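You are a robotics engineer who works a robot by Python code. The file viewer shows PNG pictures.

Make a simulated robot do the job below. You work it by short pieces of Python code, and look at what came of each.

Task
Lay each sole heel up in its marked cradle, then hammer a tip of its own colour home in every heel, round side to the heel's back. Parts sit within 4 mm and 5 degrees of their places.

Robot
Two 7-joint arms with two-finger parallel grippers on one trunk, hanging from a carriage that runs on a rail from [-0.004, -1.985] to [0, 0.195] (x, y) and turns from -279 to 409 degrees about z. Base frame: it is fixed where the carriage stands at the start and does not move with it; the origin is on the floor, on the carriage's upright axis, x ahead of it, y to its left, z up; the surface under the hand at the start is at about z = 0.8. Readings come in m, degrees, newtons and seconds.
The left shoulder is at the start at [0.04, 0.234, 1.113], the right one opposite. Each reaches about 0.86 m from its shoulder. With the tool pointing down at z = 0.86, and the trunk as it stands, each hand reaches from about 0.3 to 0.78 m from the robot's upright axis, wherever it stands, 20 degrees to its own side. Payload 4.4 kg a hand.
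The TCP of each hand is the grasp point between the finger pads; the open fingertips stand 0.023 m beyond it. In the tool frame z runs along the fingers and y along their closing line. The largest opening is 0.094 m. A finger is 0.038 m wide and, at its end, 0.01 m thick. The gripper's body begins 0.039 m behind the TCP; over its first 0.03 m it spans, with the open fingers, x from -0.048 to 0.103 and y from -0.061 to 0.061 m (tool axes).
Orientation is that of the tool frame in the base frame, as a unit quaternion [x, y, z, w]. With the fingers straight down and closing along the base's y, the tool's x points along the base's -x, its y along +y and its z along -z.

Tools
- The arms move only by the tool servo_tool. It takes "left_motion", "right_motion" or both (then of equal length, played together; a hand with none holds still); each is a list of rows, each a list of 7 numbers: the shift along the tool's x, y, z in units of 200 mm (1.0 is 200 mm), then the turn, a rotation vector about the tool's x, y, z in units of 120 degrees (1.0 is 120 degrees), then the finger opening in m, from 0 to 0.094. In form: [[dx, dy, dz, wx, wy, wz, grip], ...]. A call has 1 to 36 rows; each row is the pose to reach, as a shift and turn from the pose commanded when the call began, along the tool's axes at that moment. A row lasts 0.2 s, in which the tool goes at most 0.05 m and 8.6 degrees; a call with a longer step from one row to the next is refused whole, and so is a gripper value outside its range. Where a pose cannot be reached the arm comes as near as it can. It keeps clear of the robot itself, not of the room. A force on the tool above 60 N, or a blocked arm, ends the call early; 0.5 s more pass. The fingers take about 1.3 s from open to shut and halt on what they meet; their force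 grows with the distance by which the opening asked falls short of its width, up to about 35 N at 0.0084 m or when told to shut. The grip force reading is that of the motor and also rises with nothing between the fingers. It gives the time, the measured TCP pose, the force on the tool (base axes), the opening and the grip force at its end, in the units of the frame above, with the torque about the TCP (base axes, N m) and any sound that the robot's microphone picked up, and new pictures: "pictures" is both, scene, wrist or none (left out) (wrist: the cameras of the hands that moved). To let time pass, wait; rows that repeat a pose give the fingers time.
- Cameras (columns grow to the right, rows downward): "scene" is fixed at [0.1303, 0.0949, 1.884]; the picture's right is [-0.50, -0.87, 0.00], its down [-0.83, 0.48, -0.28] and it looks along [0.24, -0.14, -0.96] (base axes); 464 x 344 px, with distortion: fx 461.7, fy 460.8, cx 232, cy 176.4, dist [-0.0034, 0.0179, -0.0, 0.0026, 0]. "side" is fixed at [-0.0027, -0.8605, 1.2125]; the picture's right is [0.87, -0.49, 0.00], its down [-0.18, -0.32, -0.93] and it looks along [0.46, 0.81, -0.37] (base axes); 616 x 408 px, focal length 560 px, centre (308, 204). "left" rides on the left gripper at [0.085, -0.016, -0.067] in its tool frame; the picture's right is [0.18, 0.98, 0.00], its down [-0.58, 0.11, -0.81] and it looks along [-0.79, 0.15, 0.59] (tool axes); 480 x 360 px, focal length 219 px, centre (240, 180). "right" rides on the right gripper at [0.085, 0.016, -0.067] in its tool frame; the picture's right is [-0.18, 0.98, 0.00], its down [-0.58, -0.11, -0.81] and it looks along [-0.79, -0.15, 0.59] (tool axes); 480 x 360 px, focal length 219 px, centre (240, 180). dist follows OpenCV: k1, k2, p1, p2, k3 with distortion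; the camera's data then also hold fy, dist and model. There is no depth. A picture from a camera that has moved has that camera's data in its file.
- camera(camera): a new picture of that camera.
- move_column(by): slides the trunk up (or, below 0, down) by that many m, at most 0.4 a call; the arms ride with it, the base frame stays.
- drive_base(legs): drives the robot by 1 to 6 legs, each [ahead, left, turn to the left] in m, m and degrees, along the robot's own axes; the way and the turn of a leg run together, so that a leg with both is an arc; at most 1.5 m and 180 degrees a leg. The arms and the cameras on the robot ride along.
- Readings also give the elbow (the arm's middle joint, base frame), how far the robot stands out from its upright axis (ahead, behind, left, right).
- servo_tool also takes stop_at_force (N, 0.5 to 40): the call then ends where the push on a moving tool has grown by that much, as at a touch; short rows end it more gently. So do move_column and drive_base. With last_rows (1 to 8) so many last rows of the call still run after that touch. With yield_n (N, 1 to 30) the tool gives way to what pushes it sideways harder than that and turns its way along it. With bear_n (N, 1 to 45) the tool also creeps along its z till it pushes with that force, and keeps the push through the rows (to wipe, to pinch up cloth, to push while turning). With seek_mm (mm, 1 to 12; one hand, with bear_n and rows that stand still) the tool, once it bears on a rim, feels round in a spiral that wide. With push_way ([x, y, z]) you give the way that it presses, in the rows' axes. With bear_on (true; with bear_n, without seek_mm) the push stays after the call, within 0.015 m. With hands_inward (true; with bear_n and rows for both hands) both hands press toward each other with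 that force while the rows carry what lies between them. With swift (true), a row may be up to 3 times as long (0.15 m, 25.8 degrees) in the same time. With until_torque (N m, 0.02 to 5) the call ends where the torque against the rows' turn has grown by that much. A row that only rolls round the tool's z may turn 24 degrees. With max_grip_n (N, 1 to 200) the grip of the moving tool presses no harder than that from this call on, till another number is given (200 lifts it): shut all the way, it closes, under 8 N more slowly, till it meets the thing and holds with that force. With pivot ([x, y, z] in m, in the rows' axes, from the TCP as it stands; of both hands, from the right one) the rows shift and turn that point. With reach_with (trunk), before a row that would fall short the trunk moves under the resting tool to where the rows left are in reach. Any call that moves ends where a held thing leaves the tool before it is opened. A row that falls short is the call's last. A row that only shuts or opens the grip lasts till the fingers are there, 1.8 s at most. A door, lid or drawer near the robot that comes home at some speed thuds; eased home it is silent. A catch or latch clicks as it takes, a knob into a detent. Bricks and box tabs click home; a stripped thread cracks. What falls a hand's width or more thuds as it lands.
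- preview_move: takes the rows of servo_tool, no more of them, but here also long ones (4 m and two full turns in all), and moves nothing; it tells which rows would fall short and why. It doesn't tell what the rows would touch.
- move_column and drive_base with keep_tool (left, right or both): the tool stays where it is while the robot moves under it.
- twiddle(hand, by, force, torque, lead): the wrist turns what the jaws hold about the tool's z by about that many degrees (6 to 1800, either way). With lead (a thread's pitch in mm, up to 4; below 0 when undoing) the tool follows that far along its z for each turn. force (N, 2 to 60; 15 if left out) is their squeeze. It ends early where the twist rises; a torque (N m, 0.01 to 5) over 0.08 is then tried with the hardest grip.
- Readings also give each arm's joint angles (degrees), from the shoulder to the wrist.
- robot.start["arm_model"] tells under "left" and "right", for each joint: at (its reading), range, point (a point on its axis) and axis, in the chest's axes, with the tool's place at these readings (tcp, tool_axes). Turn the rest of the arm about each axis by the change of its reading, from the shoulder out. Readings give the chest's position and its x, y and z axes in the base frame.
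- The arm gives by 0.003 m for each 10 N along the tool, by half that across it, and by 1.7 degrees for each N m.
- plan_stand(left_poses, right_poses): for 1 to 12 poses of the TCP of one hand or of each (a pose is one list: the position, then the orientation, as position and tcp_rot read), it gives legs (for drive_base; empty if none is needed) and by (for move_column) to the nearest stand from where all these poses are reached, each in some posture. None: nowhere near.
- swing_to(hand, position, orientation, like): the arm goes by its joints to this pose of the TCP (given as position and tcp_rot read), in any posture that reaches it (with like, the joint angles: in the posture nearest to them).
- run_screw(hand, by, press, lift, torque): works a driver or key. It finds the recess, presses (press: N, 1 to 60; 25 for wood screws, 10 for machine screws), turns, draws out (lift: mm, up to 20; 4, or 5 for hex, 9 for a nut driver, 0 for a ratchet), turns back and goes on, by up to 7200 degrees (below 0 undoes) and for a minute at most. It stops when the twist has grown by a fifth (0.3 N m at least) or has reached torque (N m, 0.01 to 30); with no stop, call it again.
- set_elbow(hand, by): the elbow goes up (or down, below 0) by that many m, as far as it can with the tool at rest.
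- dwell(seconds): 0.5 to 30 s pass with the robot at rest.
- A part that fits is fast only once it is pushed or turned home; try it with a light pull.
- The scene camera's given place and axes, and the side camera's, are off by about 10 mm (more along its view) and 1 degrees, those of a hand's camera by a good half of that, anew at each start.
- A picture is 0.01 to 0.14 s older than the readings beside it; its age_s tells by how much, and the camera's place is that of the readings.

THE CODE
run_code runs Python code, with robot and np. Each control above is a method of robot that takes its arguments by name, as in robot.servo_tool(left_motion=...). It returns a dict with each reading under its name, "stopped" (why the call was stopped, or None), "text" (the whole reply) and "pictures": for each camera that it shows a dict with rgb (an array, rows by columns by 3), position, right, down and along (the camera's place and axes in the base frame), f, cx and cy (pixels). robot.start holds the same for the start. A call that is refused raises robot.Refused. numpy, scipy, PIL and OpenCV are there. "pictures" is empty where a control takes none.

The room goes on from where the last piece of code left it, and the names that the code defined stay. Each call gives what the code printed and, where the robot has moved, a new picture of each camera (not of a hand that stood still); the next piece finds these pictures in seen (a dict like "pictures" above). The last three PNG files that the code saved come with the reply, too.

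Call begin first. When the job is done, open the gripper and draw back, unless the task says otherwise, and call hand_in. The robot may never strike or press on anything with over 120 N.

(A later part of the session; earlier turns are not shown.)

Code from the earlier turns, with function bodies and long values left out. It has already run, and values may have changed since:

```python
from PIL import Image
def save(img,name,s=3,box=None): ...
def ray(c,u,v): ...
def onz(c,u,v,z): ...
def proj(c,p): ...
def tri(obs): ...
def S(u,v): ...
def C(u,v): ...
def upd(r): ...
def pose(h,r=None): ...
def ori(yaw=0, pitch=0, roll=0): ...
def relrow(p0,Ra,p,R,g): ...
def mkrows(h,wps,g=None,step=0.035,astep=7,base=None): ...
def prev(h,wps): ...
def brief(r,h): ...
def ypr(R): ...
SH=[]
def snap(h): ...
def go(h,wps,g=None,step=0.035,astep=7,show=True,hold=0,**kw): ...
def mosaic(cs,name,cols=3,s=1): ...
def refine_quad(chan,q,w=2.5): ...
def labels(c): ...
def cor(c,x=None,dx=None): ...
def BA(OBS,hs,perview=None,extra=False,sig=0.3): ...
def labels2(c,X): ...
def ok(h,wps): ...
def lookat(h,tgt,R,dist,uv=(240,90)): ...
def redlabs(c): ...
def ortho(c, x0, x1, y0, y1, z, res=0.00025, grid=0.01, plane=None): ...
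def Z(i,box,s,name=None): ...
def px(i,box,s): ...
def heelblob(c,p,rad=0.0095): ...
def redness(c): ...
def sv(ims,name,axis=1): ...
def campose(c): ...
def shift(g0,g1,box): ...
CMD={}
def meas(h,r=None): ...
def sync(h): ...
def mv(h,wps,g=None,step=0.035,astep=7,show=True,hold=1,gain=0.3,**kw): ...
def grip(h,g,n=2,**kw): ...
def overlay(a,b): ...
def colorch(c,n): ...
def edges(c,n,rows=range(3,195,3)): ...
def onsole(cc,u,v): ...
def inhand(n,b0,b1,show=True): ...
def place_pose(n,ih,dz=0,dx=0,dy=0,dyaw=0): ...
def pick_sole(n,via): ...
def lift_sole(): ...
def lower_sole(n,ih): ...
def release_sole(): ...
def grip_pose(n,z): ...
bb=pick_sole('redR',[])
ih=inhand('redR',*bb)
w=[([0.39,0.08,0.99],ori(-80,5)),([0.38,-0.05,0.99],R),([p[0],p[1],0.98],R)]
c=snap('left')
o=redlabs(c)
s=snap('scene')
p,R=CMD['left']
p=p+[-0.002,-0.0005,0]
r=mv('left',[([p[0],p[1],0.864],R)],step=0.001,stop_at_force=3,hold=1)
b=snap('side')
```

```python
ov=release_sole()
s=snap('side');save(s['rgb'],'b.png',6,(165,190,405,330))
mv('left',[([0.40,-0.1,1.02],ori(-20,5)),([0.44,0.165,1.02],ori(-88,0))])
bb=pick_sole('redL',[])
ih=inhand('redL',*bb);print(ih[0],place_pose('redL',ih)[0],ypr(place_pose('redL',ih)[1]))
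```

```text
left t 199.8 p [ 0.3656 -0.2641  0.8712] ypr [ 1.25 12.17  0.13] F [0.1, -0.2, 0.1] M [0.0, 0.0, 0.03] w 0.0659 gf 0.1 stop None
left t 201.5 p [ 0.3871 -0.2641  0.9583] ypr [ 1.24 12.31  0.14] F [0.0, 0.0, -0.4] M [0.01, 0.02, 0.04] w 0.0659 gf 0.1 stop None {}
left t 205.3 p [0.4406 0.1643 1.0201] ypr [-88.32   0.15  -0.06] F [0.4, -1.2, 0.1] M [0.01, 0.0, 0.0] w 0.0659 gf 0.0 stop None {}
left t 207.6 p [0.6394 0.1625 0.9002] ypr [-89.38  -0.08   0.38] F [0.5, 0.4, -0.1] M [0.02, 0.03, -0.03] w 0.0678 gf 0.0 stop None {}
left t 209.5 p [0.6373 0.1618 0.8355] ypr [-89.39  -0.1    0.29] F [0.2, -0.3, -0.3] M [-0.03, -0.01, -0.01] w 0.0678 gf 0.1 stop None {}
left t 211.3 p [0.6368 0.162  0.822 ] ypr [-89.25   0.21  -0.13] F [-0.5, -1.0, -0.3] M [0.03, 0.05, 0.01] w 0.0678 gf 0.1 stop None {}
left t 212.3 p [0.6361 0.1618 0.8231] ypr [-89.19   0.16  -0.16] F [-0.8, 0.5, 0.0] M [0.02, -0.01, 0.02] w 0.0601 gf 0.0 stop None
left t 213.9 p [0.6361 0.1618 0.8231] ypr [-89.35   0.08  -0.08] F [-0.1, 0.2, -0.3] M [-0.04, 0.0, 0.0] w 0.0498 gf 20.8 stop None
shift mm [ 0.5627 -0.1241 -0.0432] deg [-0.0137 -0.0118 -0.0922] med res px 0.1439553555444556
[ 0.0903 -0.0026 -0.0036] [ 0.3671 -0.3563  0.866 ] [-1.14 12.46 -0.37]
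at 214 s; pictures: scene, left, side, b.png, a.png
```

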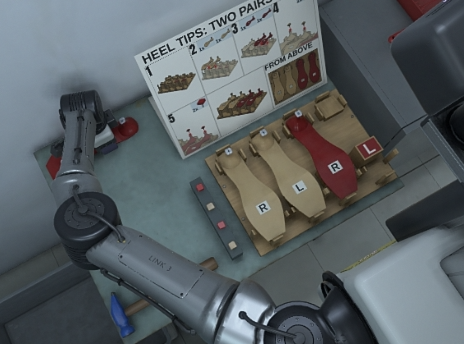

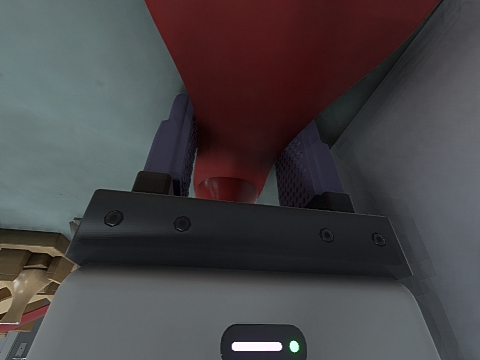

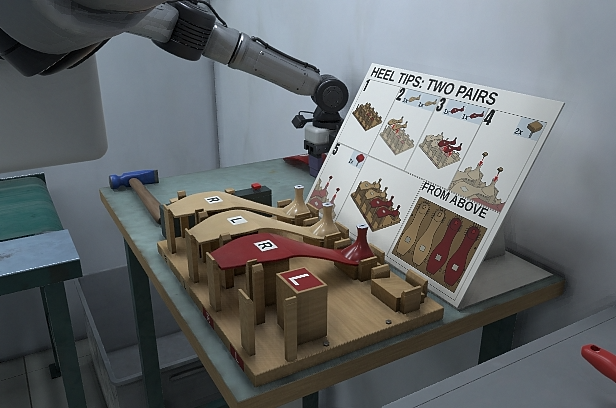

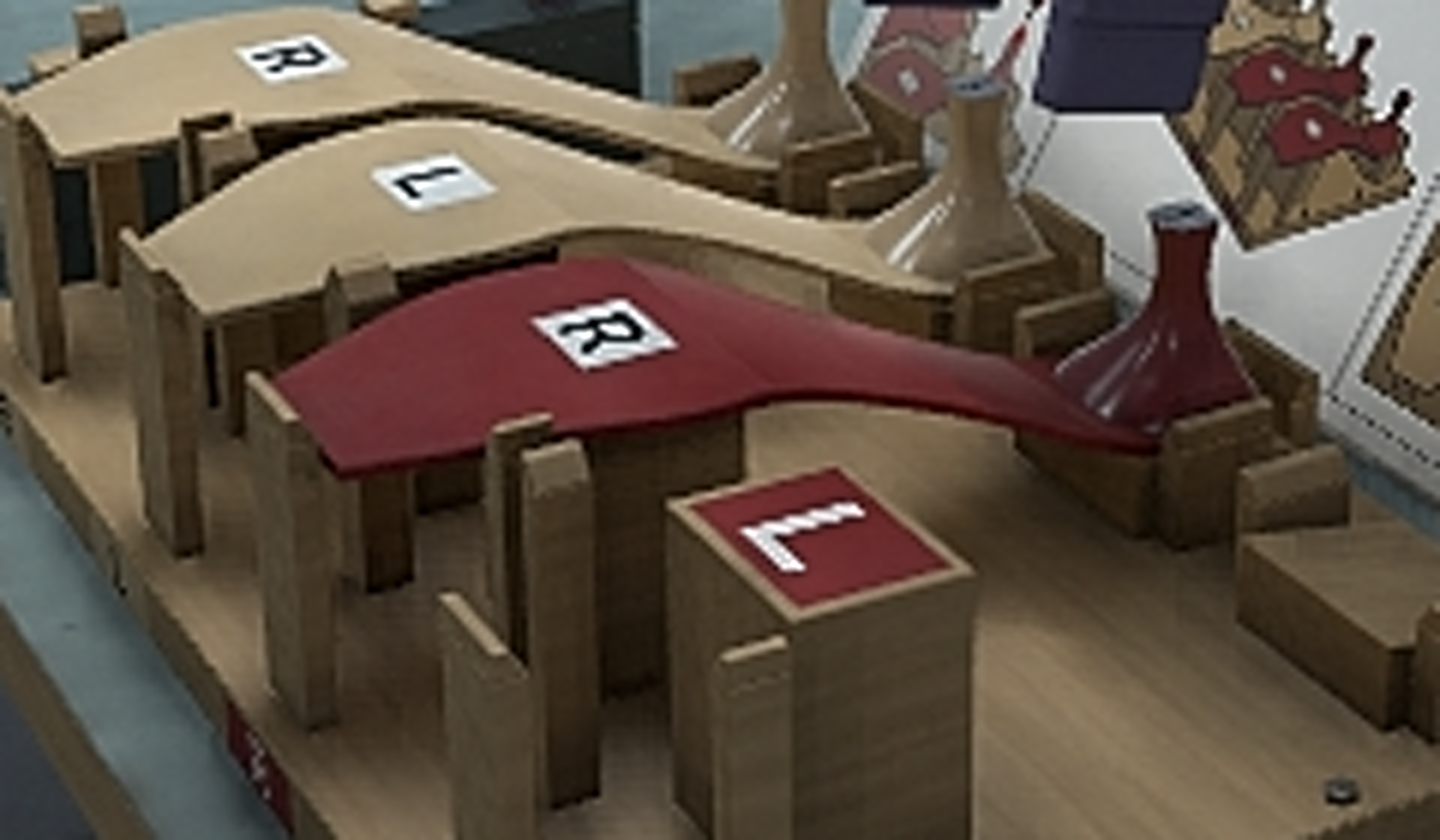

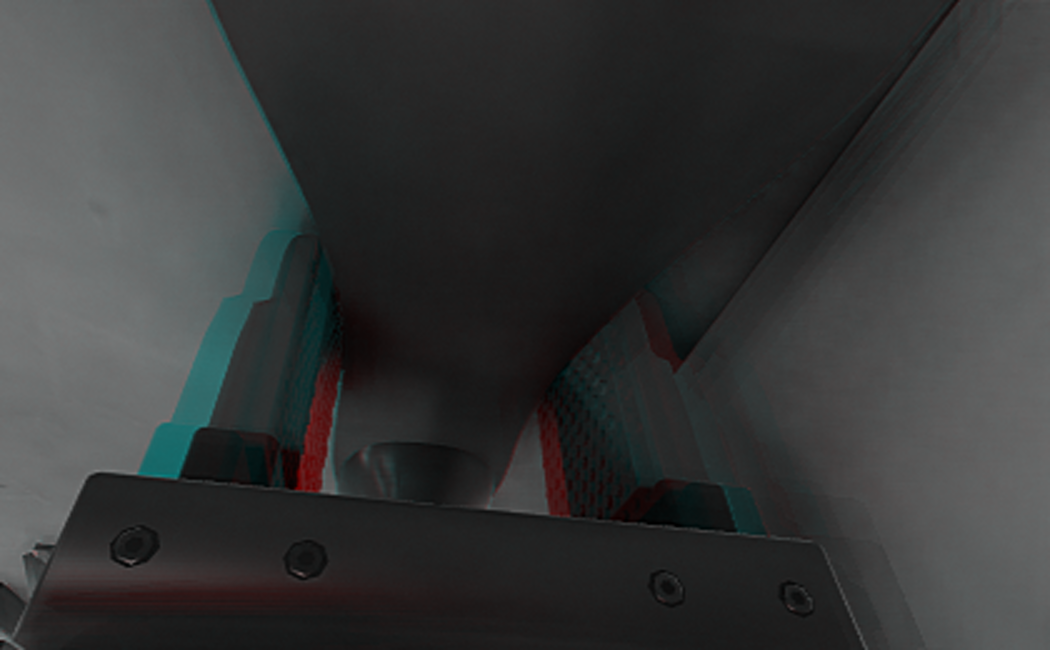

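```python
def lower_sole(n,ih,dx=-0.0007,dy=0.0):
    p,R=place_pose(n,ih,0.03,dx=dx,dy=dy)
    mv('left',[(p,R)],step=0.012,hold=3)
    p,R=place_pose(n,ih,0.016,dx=dx,dy=dy)
    r=mv('left',[(p,R)],step=0.003,stop_at_force=3,hold=1)
    if r['stopped']: return
    p,R=place_pose(n,ih,-0.002,dx=dx,dy=dy)
    r=mv('left',[(p,R)],step=0.001,stop_at_force=3,hold=1);print('nominal',place_pose(n,ih)[0])
lift_sole()
p,R=place_pose('redL',ih)
w0=[([0.40,0.165,0.99],ori(-88,0))]
w=[([0.39,0.05,0.99],ori(-75,5)),([0.38,-0.1,0.99],R),([p[0],p[1],0.98],R)]
if ok('left',w0+w+[(p,R)]):
    mv('left',w0,step=0.028)
    mv('left',w,step=0.028,astep=5)
    b2=snap('left');save(overlay(bb[1]['rgb'],b2['rgb']),'a.png',2.5,(60,0,480,260))
    lower_sole('redL',ih)
b=snap('side');save(b['rgb'],'c.png',6,(195,210,445,350))
```

```text
left t 217.2 p [0.6382 0.1618 0.9829] ypr [-89.29   0.19  -0.15] F [0.4, 0.4, -0.6] M [0.0, -0.04, 0.0] w 0.0498 gf 19.8 stop None {}
left t 219.6 p [0.3991 0.164  0.9905] ypr [-87.87  -0.05   0.13] F [0.4, -0.1, -1.5] M [-0.01, 0.05, 0.01] w 0.0498 gf 20.5 stop None {}
left t 226.2 p [ 0.367  -0.3571  0.9801] ypr [-1.25 12.58 -0.39] F [0.5, 0.4, -0.8] M [-0.01, -0.01, -0.01] w 0.0498 gf 20.3 stop None {}
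left t 228.5 p [ 0.3682 -0.3568  0.8958] ypr [-1.23 12.56 -0.4 ] F [-0.1, 0.4, -1.0] M [0.01, 0.02, 0.02] w 0.0498 gf 19.9 stop None {}
left t 230.0 p [ 0.3675 -0.357   0.8819] ypr [-1.26 12.6  -0.41] F [-0.3, 0.0, -0.7] M [-0.03, -0.04, -0.01] w 0.0498 gf 20.3 stop None {}
left t 233.5 p [ 0.366  -0.3568  0.8703] ypr [-1.18 12.52 -0.48] F [0.5, -0.7, 0.5] M [-0.02, -0.07, 0.0] w 0.0498 gf 20.4 stop stopped in row 15 (left hand): the force on the tool changed by as much as was asked; the commanded pose now lies on the row's line, as far along as the tool got {}
nominal [ 0.3671 -0.3563  0.866 ]
at 233 s; pictures: scene, left, side, a.png, c.png
```

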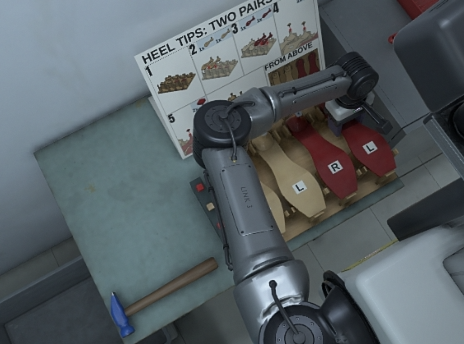

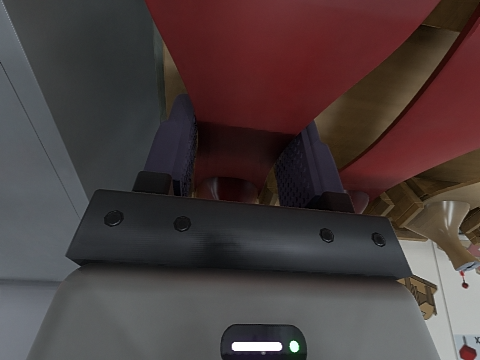

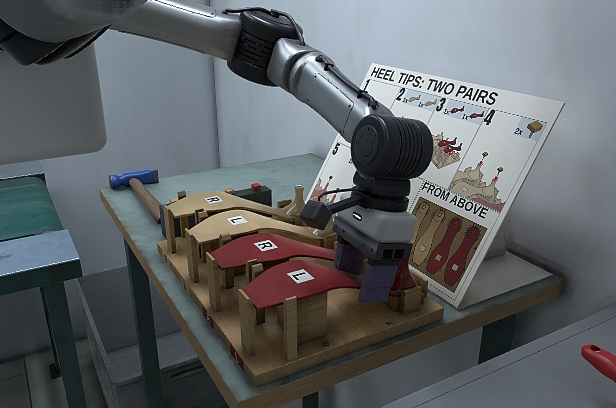

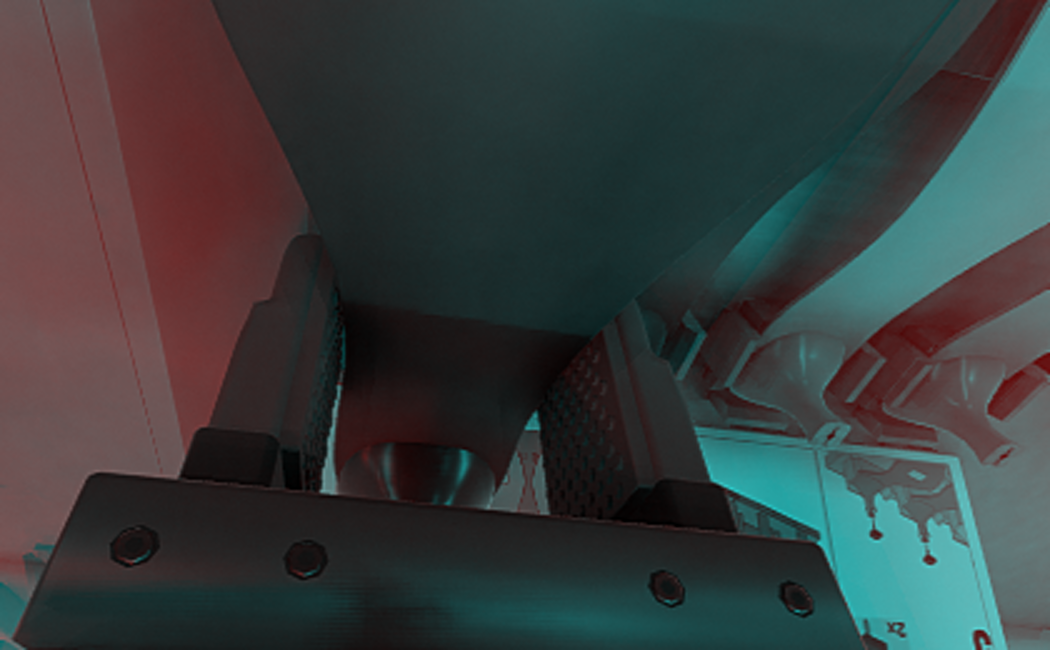

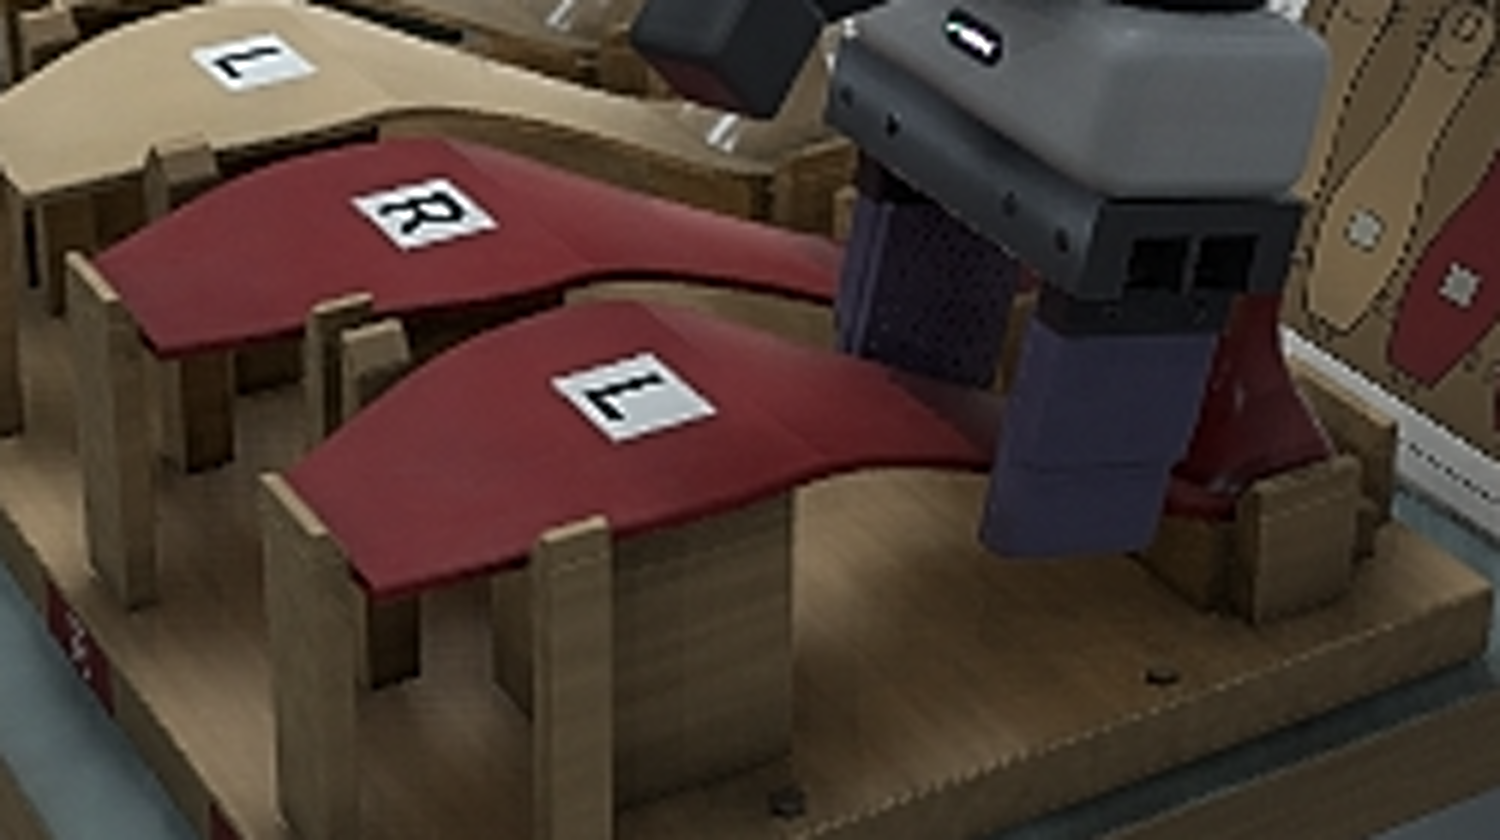

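```python
ov=release_sole();save(ov,'b.png',5,(195,210,445,350))
YC=[-0.0755,-0.169,-0.263,-0.357]
n0=len(SH);HV=[]
for y in YC[::-1]:
    for v in [([0.445,y,0.935],ori(0,10))]:
        if ok('left',[v]): mv('left',[([0.42,CMD['left'][0][1],0.95],None),v],g=0.094,hold=3);HV.append(snap('left'))
mosaic(SH[n0:],'a.png',2,1.6)
```

```text
left t 234.4 p [ 0.3667 -0.3573  0.8701] ypr [-1.23 12.51 -0.37] F [0.7, -0.5, -0.7] M [0.03, 0.0, 0.02] w 0.0657 gf 0.0 stop None
left t 236.0 p [ 0.3855 -0.3568  0.9593] ypr [-1.2  12.4  -0.32] F [-0.9, 0.0, 0.0] M [0.02, -0.02, 0.02] w 0.0657 gf 0.1 stop None {}
left t 237.2 p [ 0.4447 -0.3561  0.9352] ypr [ 0.33 10.11 -0.11] F [0.4, -0.7, 0.8] M [0.0, 0.01, -0.01] w 0.0938 gf 0.1 stop None {}
left t 238.8 p [ 0.4438 -0.2619  0.9356] ypr [ 0.34 10.12 -0.08] F [-0.1, -0.5, 0.0] M [-0.02, 0.06, -0.02] w 0.0938 gf 0.1 stop None {}
left t 240.4 p [ 0.4442 -0.1687  0.9355] ypr [ 0.27 10.11 -0.11] F [-0.1, 1.0, -0.1] M [0.0, -0.04, -0.01] w 0.0938 gf 0.0 stop None {}
left t 242.0 p [ 0.4469 -0.0755  0.9344] ypr [-0.2   9.78  0.26] F [-0.1, 0.2, -0.7] M [0.02, 0.01, 0.01] w 0.0938 gf 0.1 stop None {}
at 242 s; pictures: scene, left, side, b.png, a.png
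```

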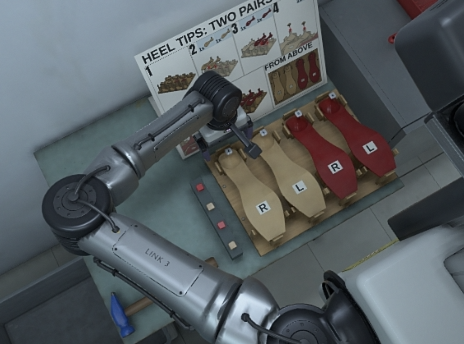

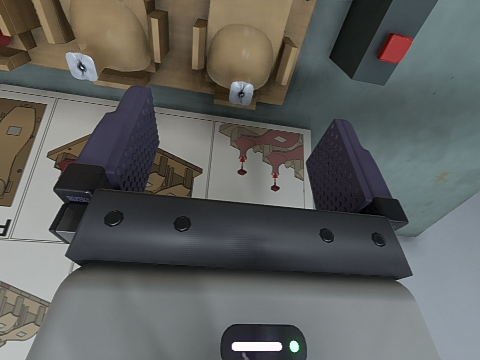

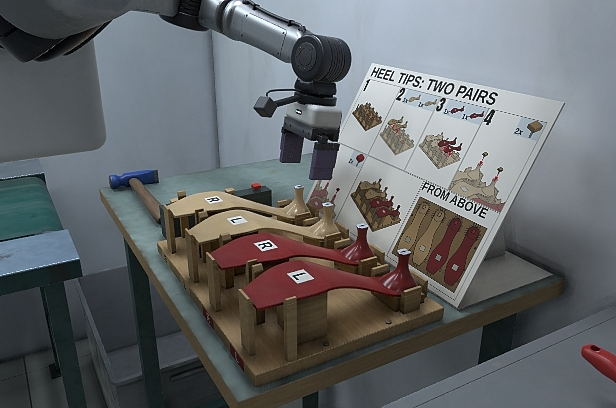

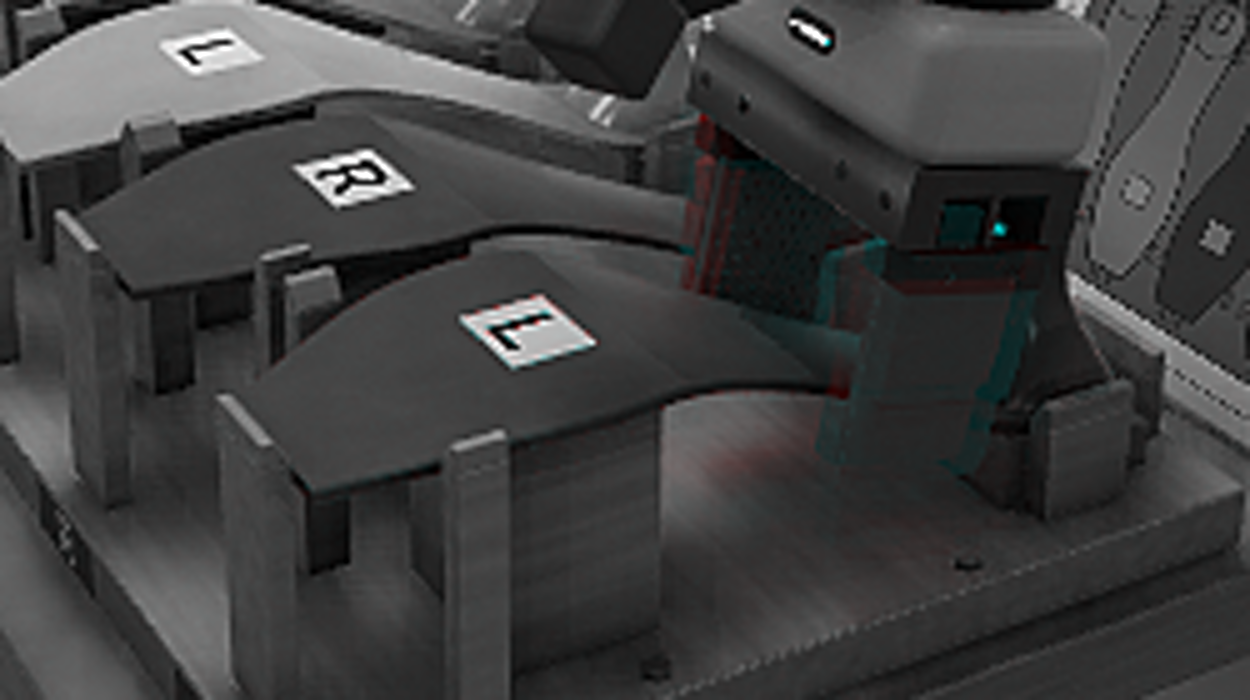

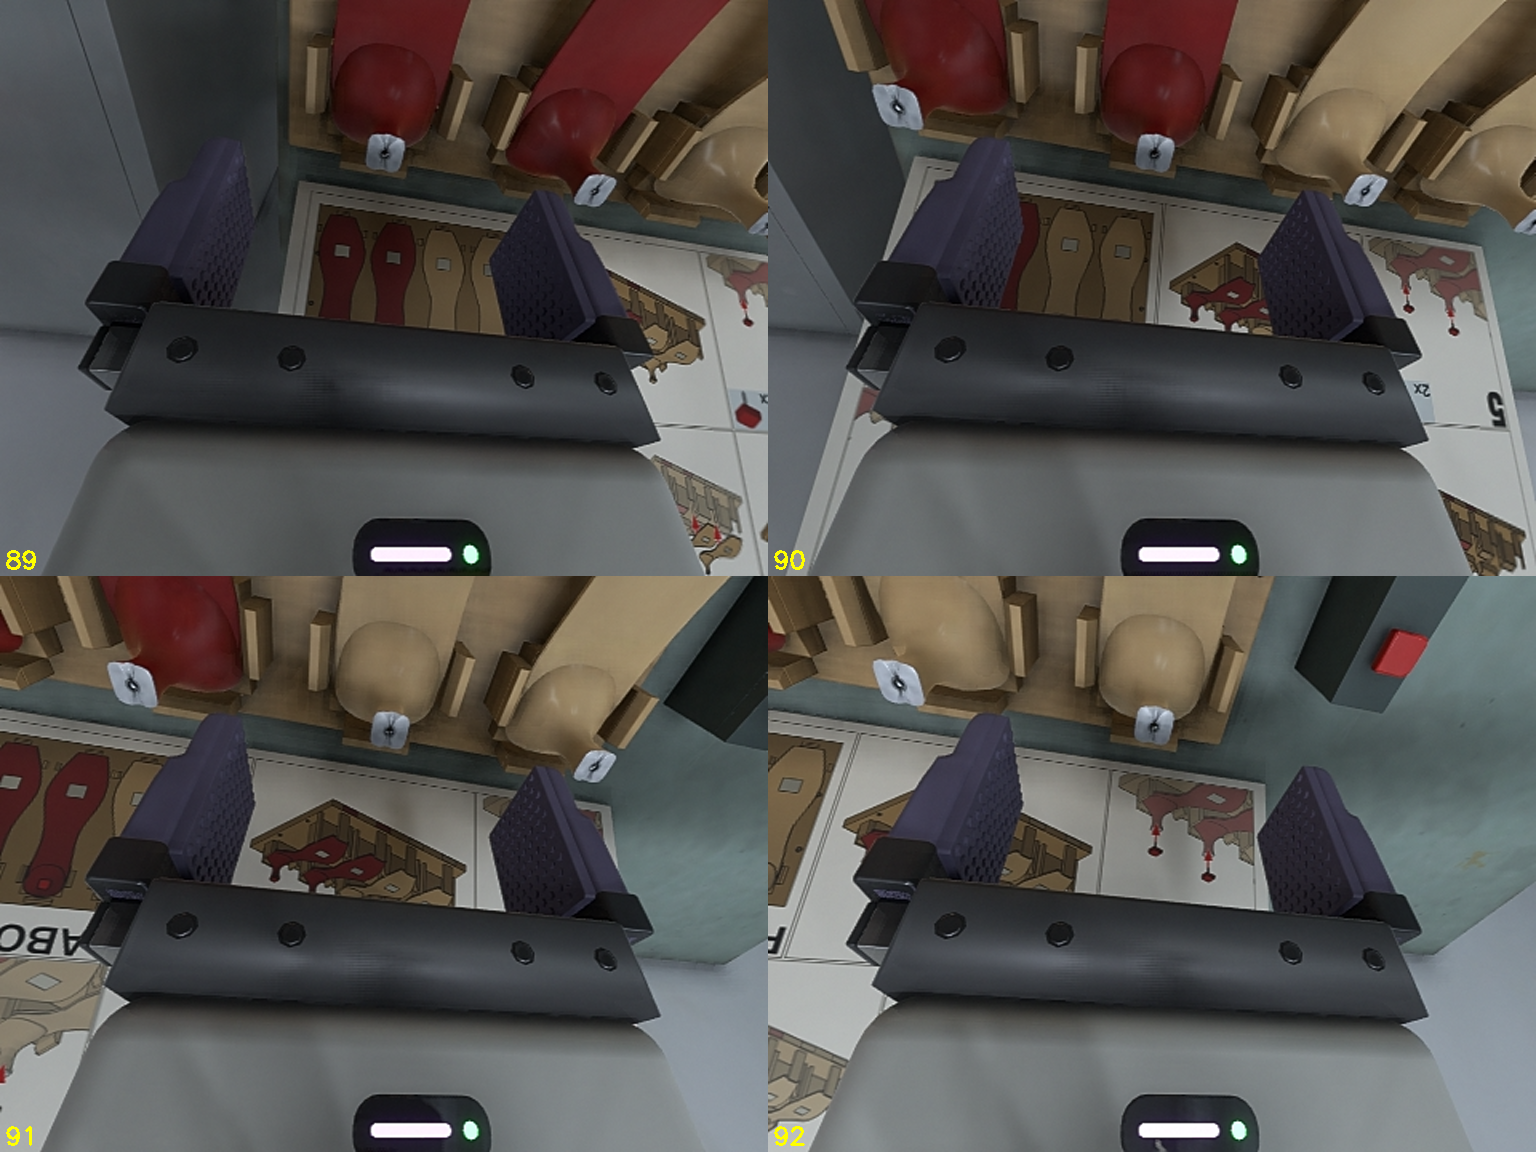

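```python
HP=[]
for k,y in enumerate(YC):
    p=np.array([0.4325,y,0.885])
    for it in range(2):
        o=[]
        for c in HV:
            b=heelblob(c,p)
            if b is not None: o.append((cor(c),*b[0]))
        if len(o)>=2: p,e=tri(o)
    print(k,p,e,[x[0]['id'] for x in o]);HP.append(p)
n0=len(SH)
for v in [([0.44,0.021,0.905],ori(0,10)),([0.40,0.021,0.90],ori(0,10)),([0.35,0.021,0.90],ori(0,15)),([0.31,0.021,0.90],ori(0,20))]:
    if ok('left',[v]): mv('left',[([CMD['left'][0][0],0.021,CMD['left'][0][2]],None),v],hold=3);snap('left')
mosaic(SH[n0:],'a.png',2,1.6)
```

```text
0 [ 0.4311 -0.0758  0.885 ] [0.63, 0.63] [91, 92]
1 [ 0.4309 -0.1675  0.8857] [0.58, 2.24, 1.66] [90, 91, 92]
2 [ 0.4315 -0.2619  0.884 ] [1.4, 1.59, 0.43] [89, 90, 91]
3 [ 0.4312 -0.3564  0.8847] [0.13, 0.13] [89, 90]
left t 243.6 p [0.4409 0.02   0.9051] ypr [-0.18  9.72  0.27] F [0.0, -0.3, 0.1] M [-0.01, -0.01, 0.02] w 0.0938 gf 0.1 stop None {}
left t 244.9 p [0.4007 0.0201 0.9002] ypr [ 0.27 10.03 -0.2 ] F [0.1, -0.7, 0.4] M [0.01, 0.0, 0.01] w 0.0938 gf 0.1 stop None {}
left t 246.2 p [0.3494 0.0215 0.9007] ypr [-0.18 14.67 -0.12] F [0.7, 0.3, -0.1] M [0.02, -0.01, -0.02] w 0.0938 gf 0.2 stop None {}
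left t 247.5 p [0.31   0.0218 0.8986] ypr [-0.01 19.85 -0.12] F [0.6, 0.6, -1.1] M [0.0, 0.0, 0.01] w 0.0938 gf 0.0 stop None {}
at 248 s; pictures: scene, left, side, a.png
```

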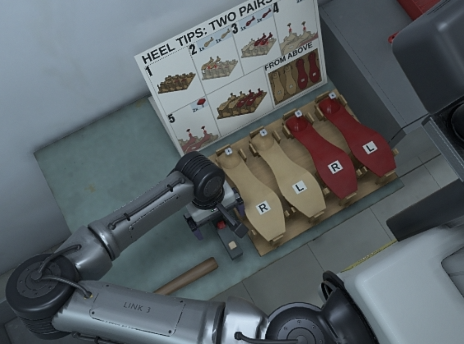

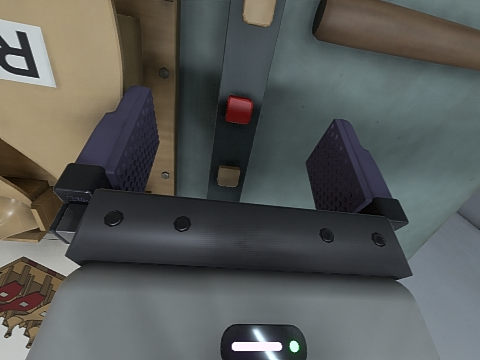

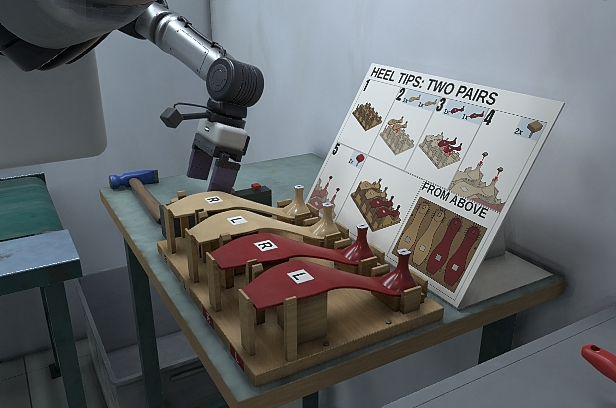

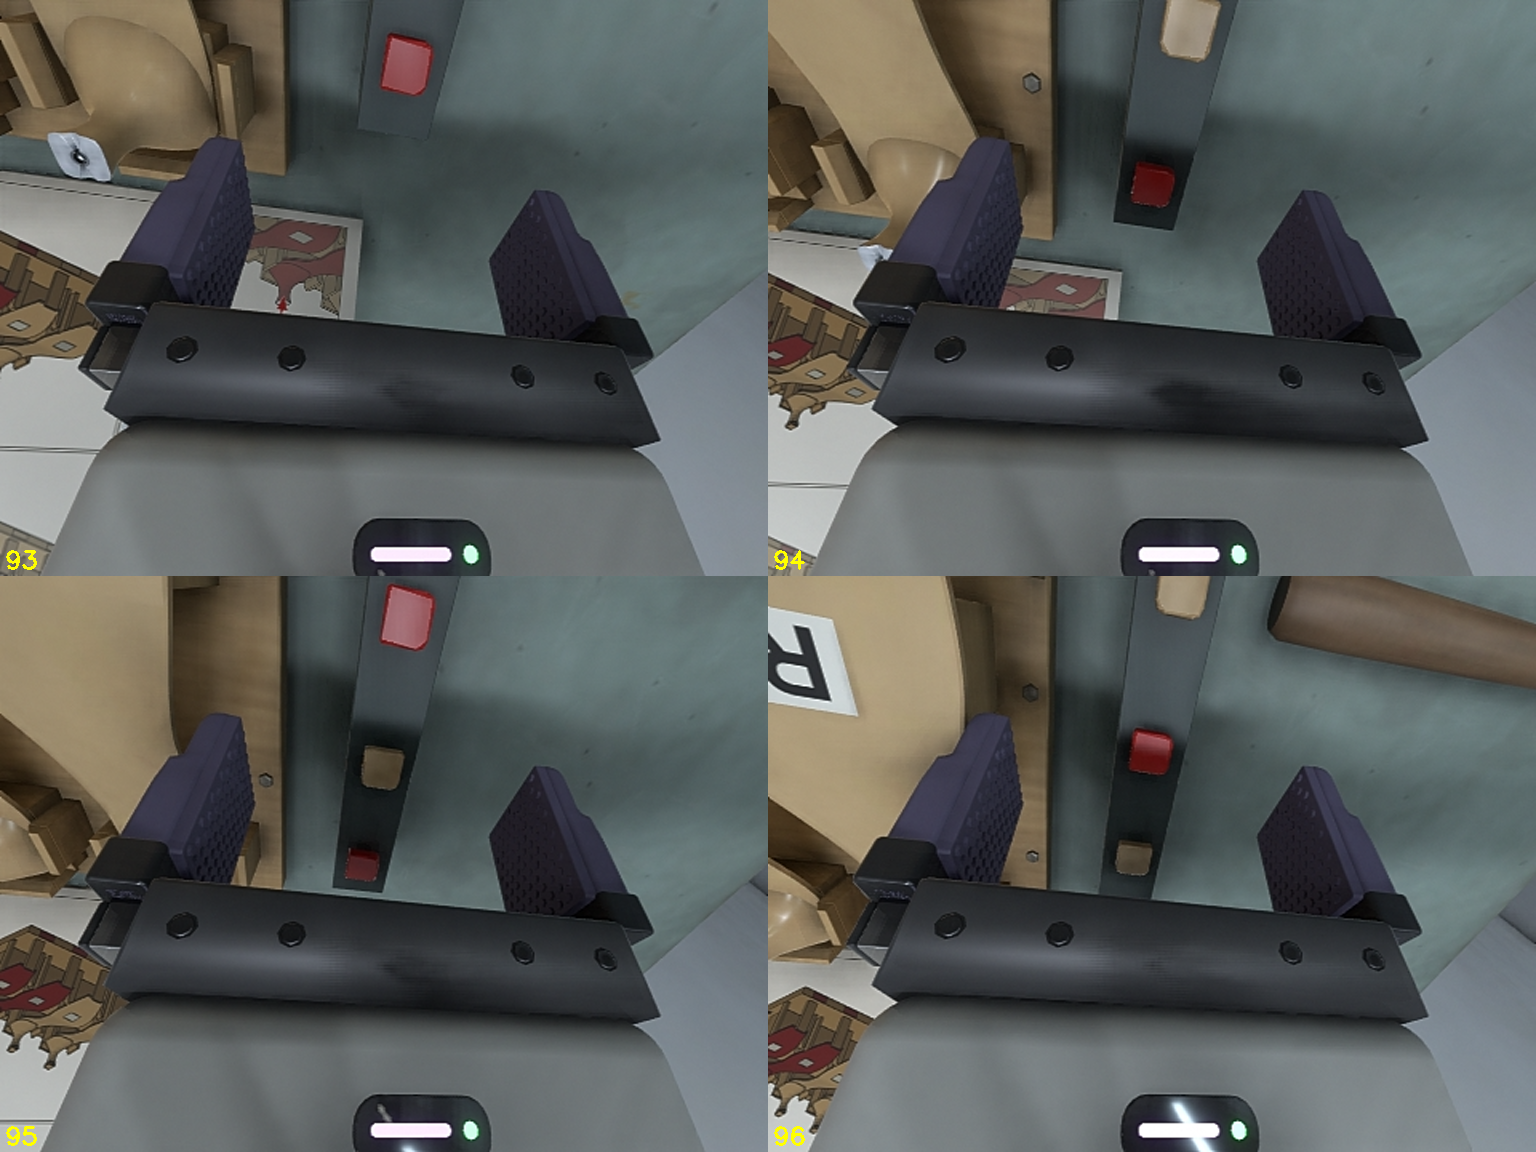

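```python
grip('left',0.05)
p,R=CMD['left'];mv('left',[(p+[0.0,0.005,0.07],R)])
sides=[c for c in SH if c['h']=='side'];s=snap('side')
save(overlay(sides[-1]['rgb'],s['rgb']),'b.png',7,(155,170,345,260))
ims=[]
for i,x in[(93,0.395),(94,0.395),(94,0.344),(95,0.344),(95,0.294),(96,0.294),(96,0.243)]:
    ims.append(ortho(SH[i],x-0.02,x+0.016,0.004,0.040,0.862,res=0.0001,grid=0.005))
Image.fromarray(np.vstack([np.hstack(ims[:4]),np.hstack(ims[4:]+[ims[0]*0])])).save('a.png')
```

```text
left t 250.1 p [0.3105 0.0212 0.8988] ypr [-0.   20.15  0.  ] F [-0.1, 0.8, 0.1] M [-0.01, -0.01, 0.01] w 0.0498 gf 0.0 stop None
left t 251.3 p [0.3109 0.0252 0.9707] ypr [ 0.09 20.06  0.02] F [-0.3, -1.5, 0.2] M [0.02, 0.02, 0.01] w 0.0498 gf 0.2 stop None {}
Traceback (most recent call last):
  File "code48", line 9, in <module>
    Image.fromarray(np.vstack([np.hstack(ims[:4]),np.hstack(ims[4:]+[ims[0]*0])])).save('a.png')
                    ~~~~~~~~~^^^^^^^^^^^^^^^^^^^^^^^^^^^^^^^^^^^^^^^^^^^^^^^^^^^^
ValueError: all the input array dimensions except for the concatenation axis must match exactly, but along dimension 1, the array at index 0 has size 1444 and the array at index 1 has size 1443
at 251 s; pictures: scene, left, side, b.png
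```

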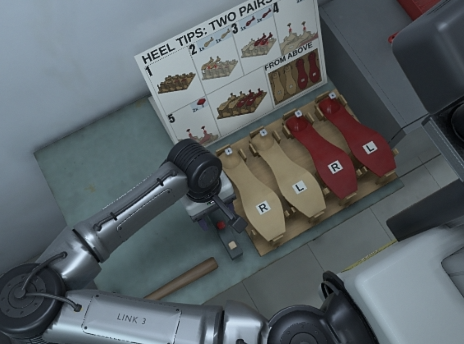

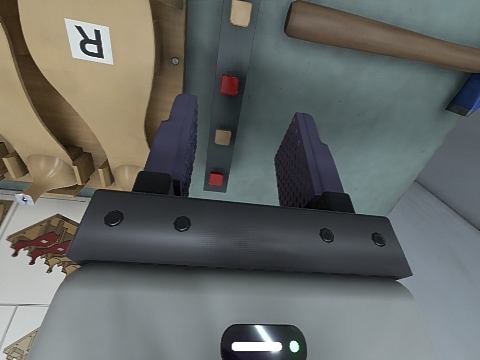

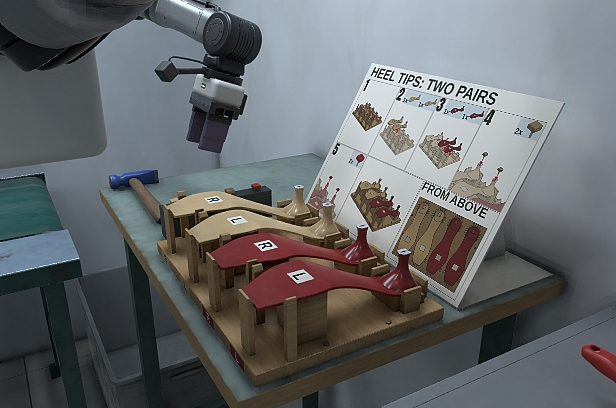

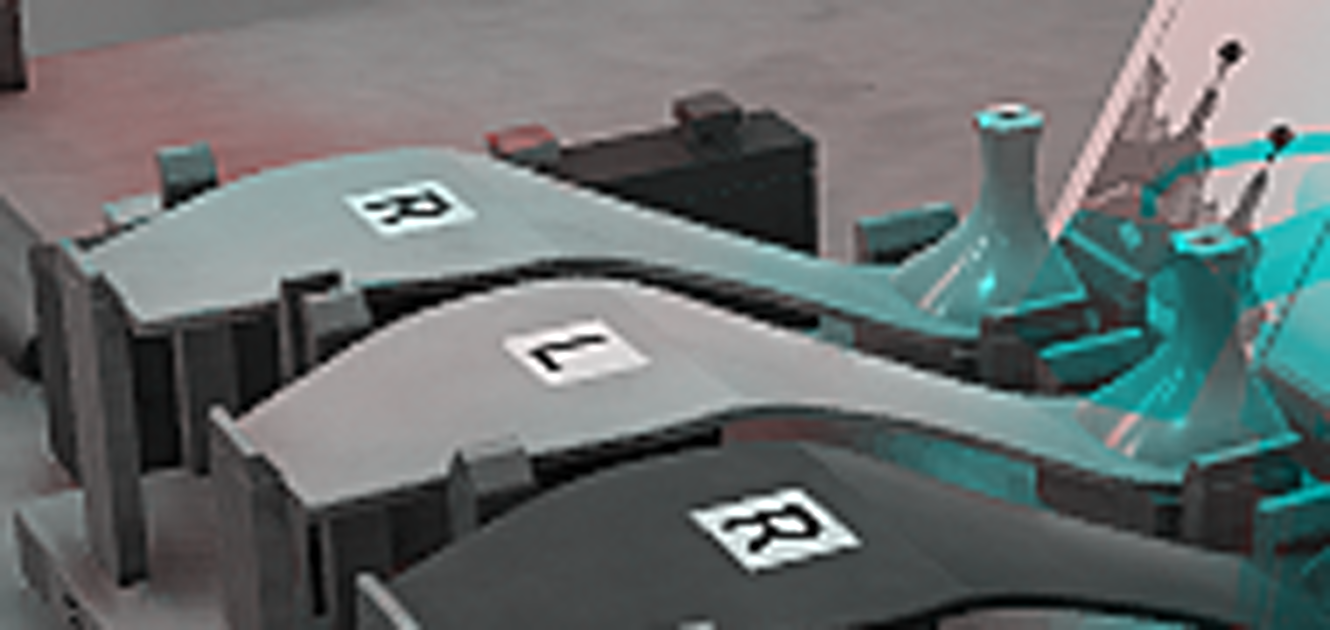

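```python
c97=snap('left')
def Q(i,u,v): return (cor(SH[i]),u,v)
M=lambda i,u,v:Q(i,((u-768*((i-93)%2))+.5)/1.6-.5,((v-576*((i-93)//2))+.5)/1.6-.5)
print(tri([M(93,406,65),M(94,1153,188),M(95,362,867),Q(c97['id'],216,180)]))
print(tri([M(94,1188,26),M(95,382,770),M(96,1133,860),Q(c97['id'],223,137)]))
print(tri([M(95,407,617),M(96,1150,753),Q(c97['id'],230,86)]))
def grid(ims,cols,name):
    h=min(i.shape[0] for i in ims);w=min(i.shape[1] for i in ims);ims=[i[:h,:w] for i in ims]
    while len(ims)%cols: ims.append(ims[0]*0)
    Image.fromarray(np.vstack([np.hstack(ims[i:i+cols]) for i in range(0,len(ims),cols)])).save(name)
ims=[]
for i,x in[(93,0.395),(94,0.395),(94,0.344),(95,0.344),(95,0.294),(96,0.294),(96,0.243),(c97['id'],0.243)]:
    ims.append(ortho(SH[i],x-0.018,x+0.018,0.004,0.040,0.862,res=0.0001,grid=0.005))
grid(ims,4,'a.png')
ims=[]
for i,y in[(92,-0.0755),(93,-0.0755),(91,-0.168),(90,-0.262)]:
    ims.append(ortho(SH[i],0.413,0.449,y-0.018,y+0.018,0.885,res=0.0001,grid=0.005))
grid(ims,4,'b.png')
```

```text
(array([0.3964, 0.0202, 0.8649]), [0.34, 0.3, 1.26, 1.46])
(array([0.3455, 0.0213, 0.863 ]), [0.25, 0.73, 0.53, 1.0])
(array([0.2954, 0.0204, 0.8661]), [0.71, 1.01, 1.66])
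at 251 s; pictures: a.png, b.png
```

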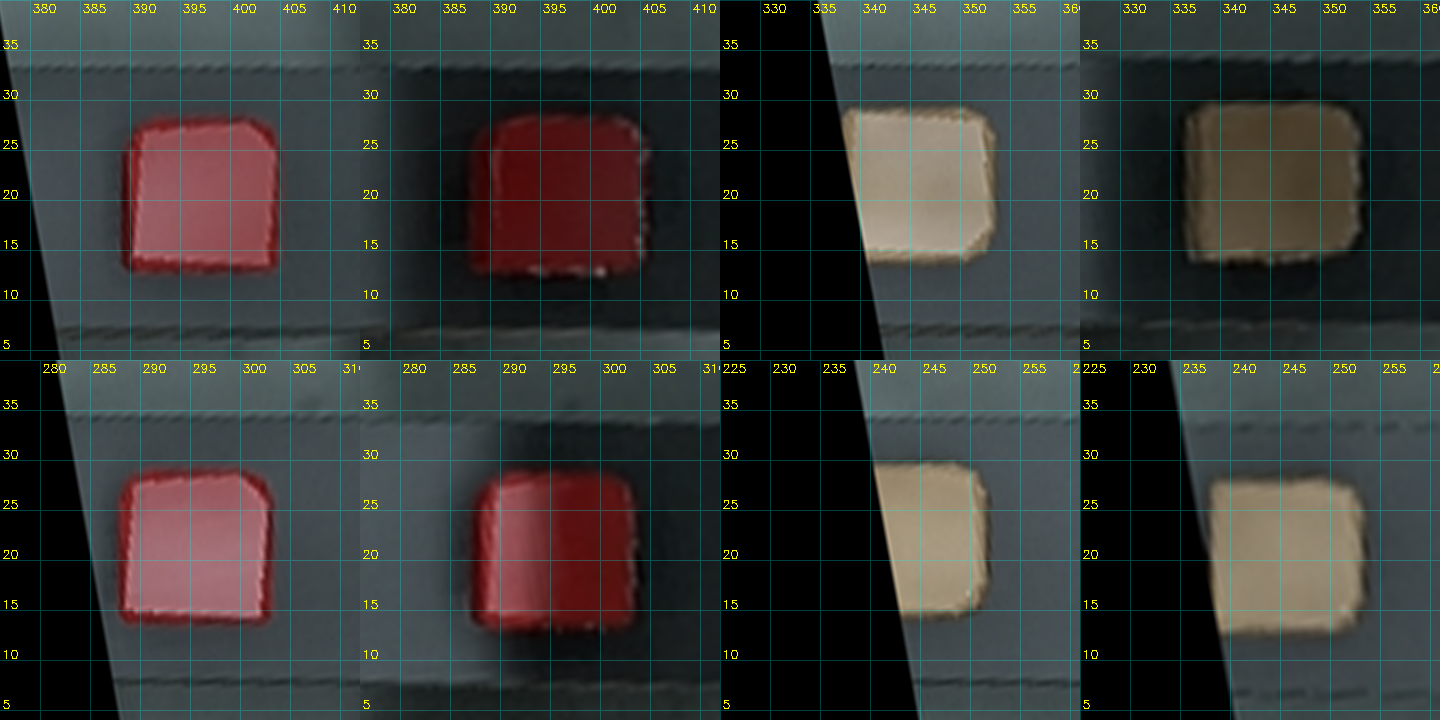

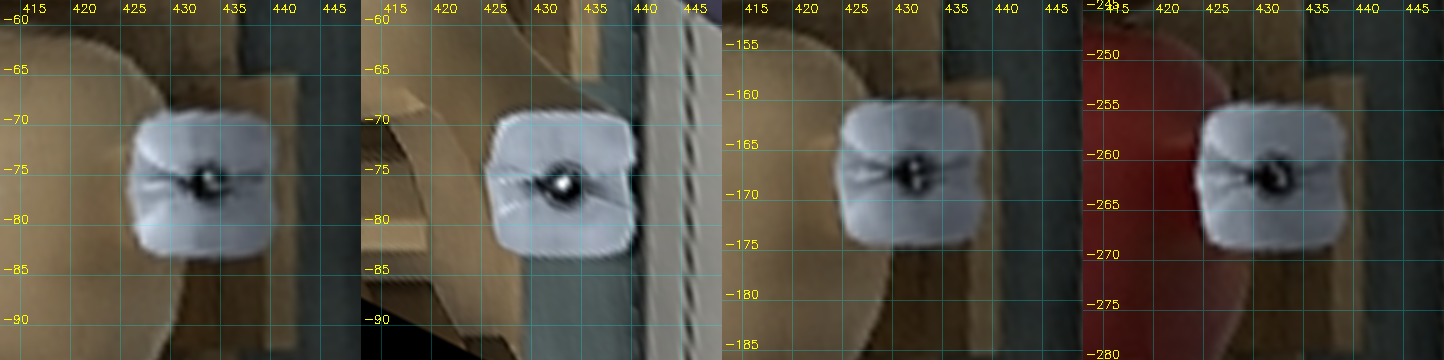

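```python
TP=[np.array([0.2447,0.021,0.864]),np.array([0.2952,0.021,0.864]),np.array([0.3457,0.021,0.864]),np.array([0.3962,0.021,0.864])]
n0=len(SH)
vs=[([0.37,0.0,0.915],ori(-90,20)),([0.30,0.01,0.93],ori(-90,20)),([0.37,0.06,0.92],ori(-90,-20)),([0.37,0.07,0.87],ori(-90,-30)),([0.30,0.075,0.88],ori(-80,-20))]
mv('left',[([0.36,0.03,0.97],ori(-90,20))],g=0.094)
for v in vs:
    if ok('left',[v]): mv('left',[v],step=0.02,hold=3);snap('left')
mosaic(SH[n0:],'a.png',3,1.1)
```

```text
left t 254.2 p [0.3605 0.0313 0.9705] ypr [-90.08  20.21  -0.23] F [-0.2, -0.7, -0.3] M [-0.02, -0.02, 0.01] w 0.0937 gf 0.0 stop None {}
left t 255.8 p [ 0.3704 -0.0002  0.9158] ypr [-89.86  20.2   -0.11] F [0.2, 0.1, -0.2] M [0.04, 0.0, 0.0] w 0.0937 gf 0.1 stop None {}
left t 257.2 p [0.3002 0.0105 0.9301] ypr [-89.89  20.19   0.03] F [0.4, 0.6, -0.4] M [0.0, 0.02, -0.02] w 0.0937 gf 0.0 stop None {}
left t 259.1 p [0.37   0.0606 0.9192] ypr [-90.2  -20.03   0.02] F [0.3, 0.8, 0.2] M [0.01, 0.0, 0.02] w 0.0937 gf 0.0 stop None {}
left t 260.4 p [0.37   0.0709 0.8694] ypr [-89.96 -30.15   0.02] F [-0.4, -0.3, 0.6] M [0.01, -0.02, -0.03] w 0.0937 gf 0.1 stop None {}
left t 261.9 p [0.2995 0.0744 0.8796] ypr [-79.78 -20.04   0.09] F [-0.5, -0.1, 0.4] M [-0.01, 0.0, 0.04] w 0.0937 gf 0.0 stop None {}
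at 262 s; pictures: scene, left, side, a.png
```

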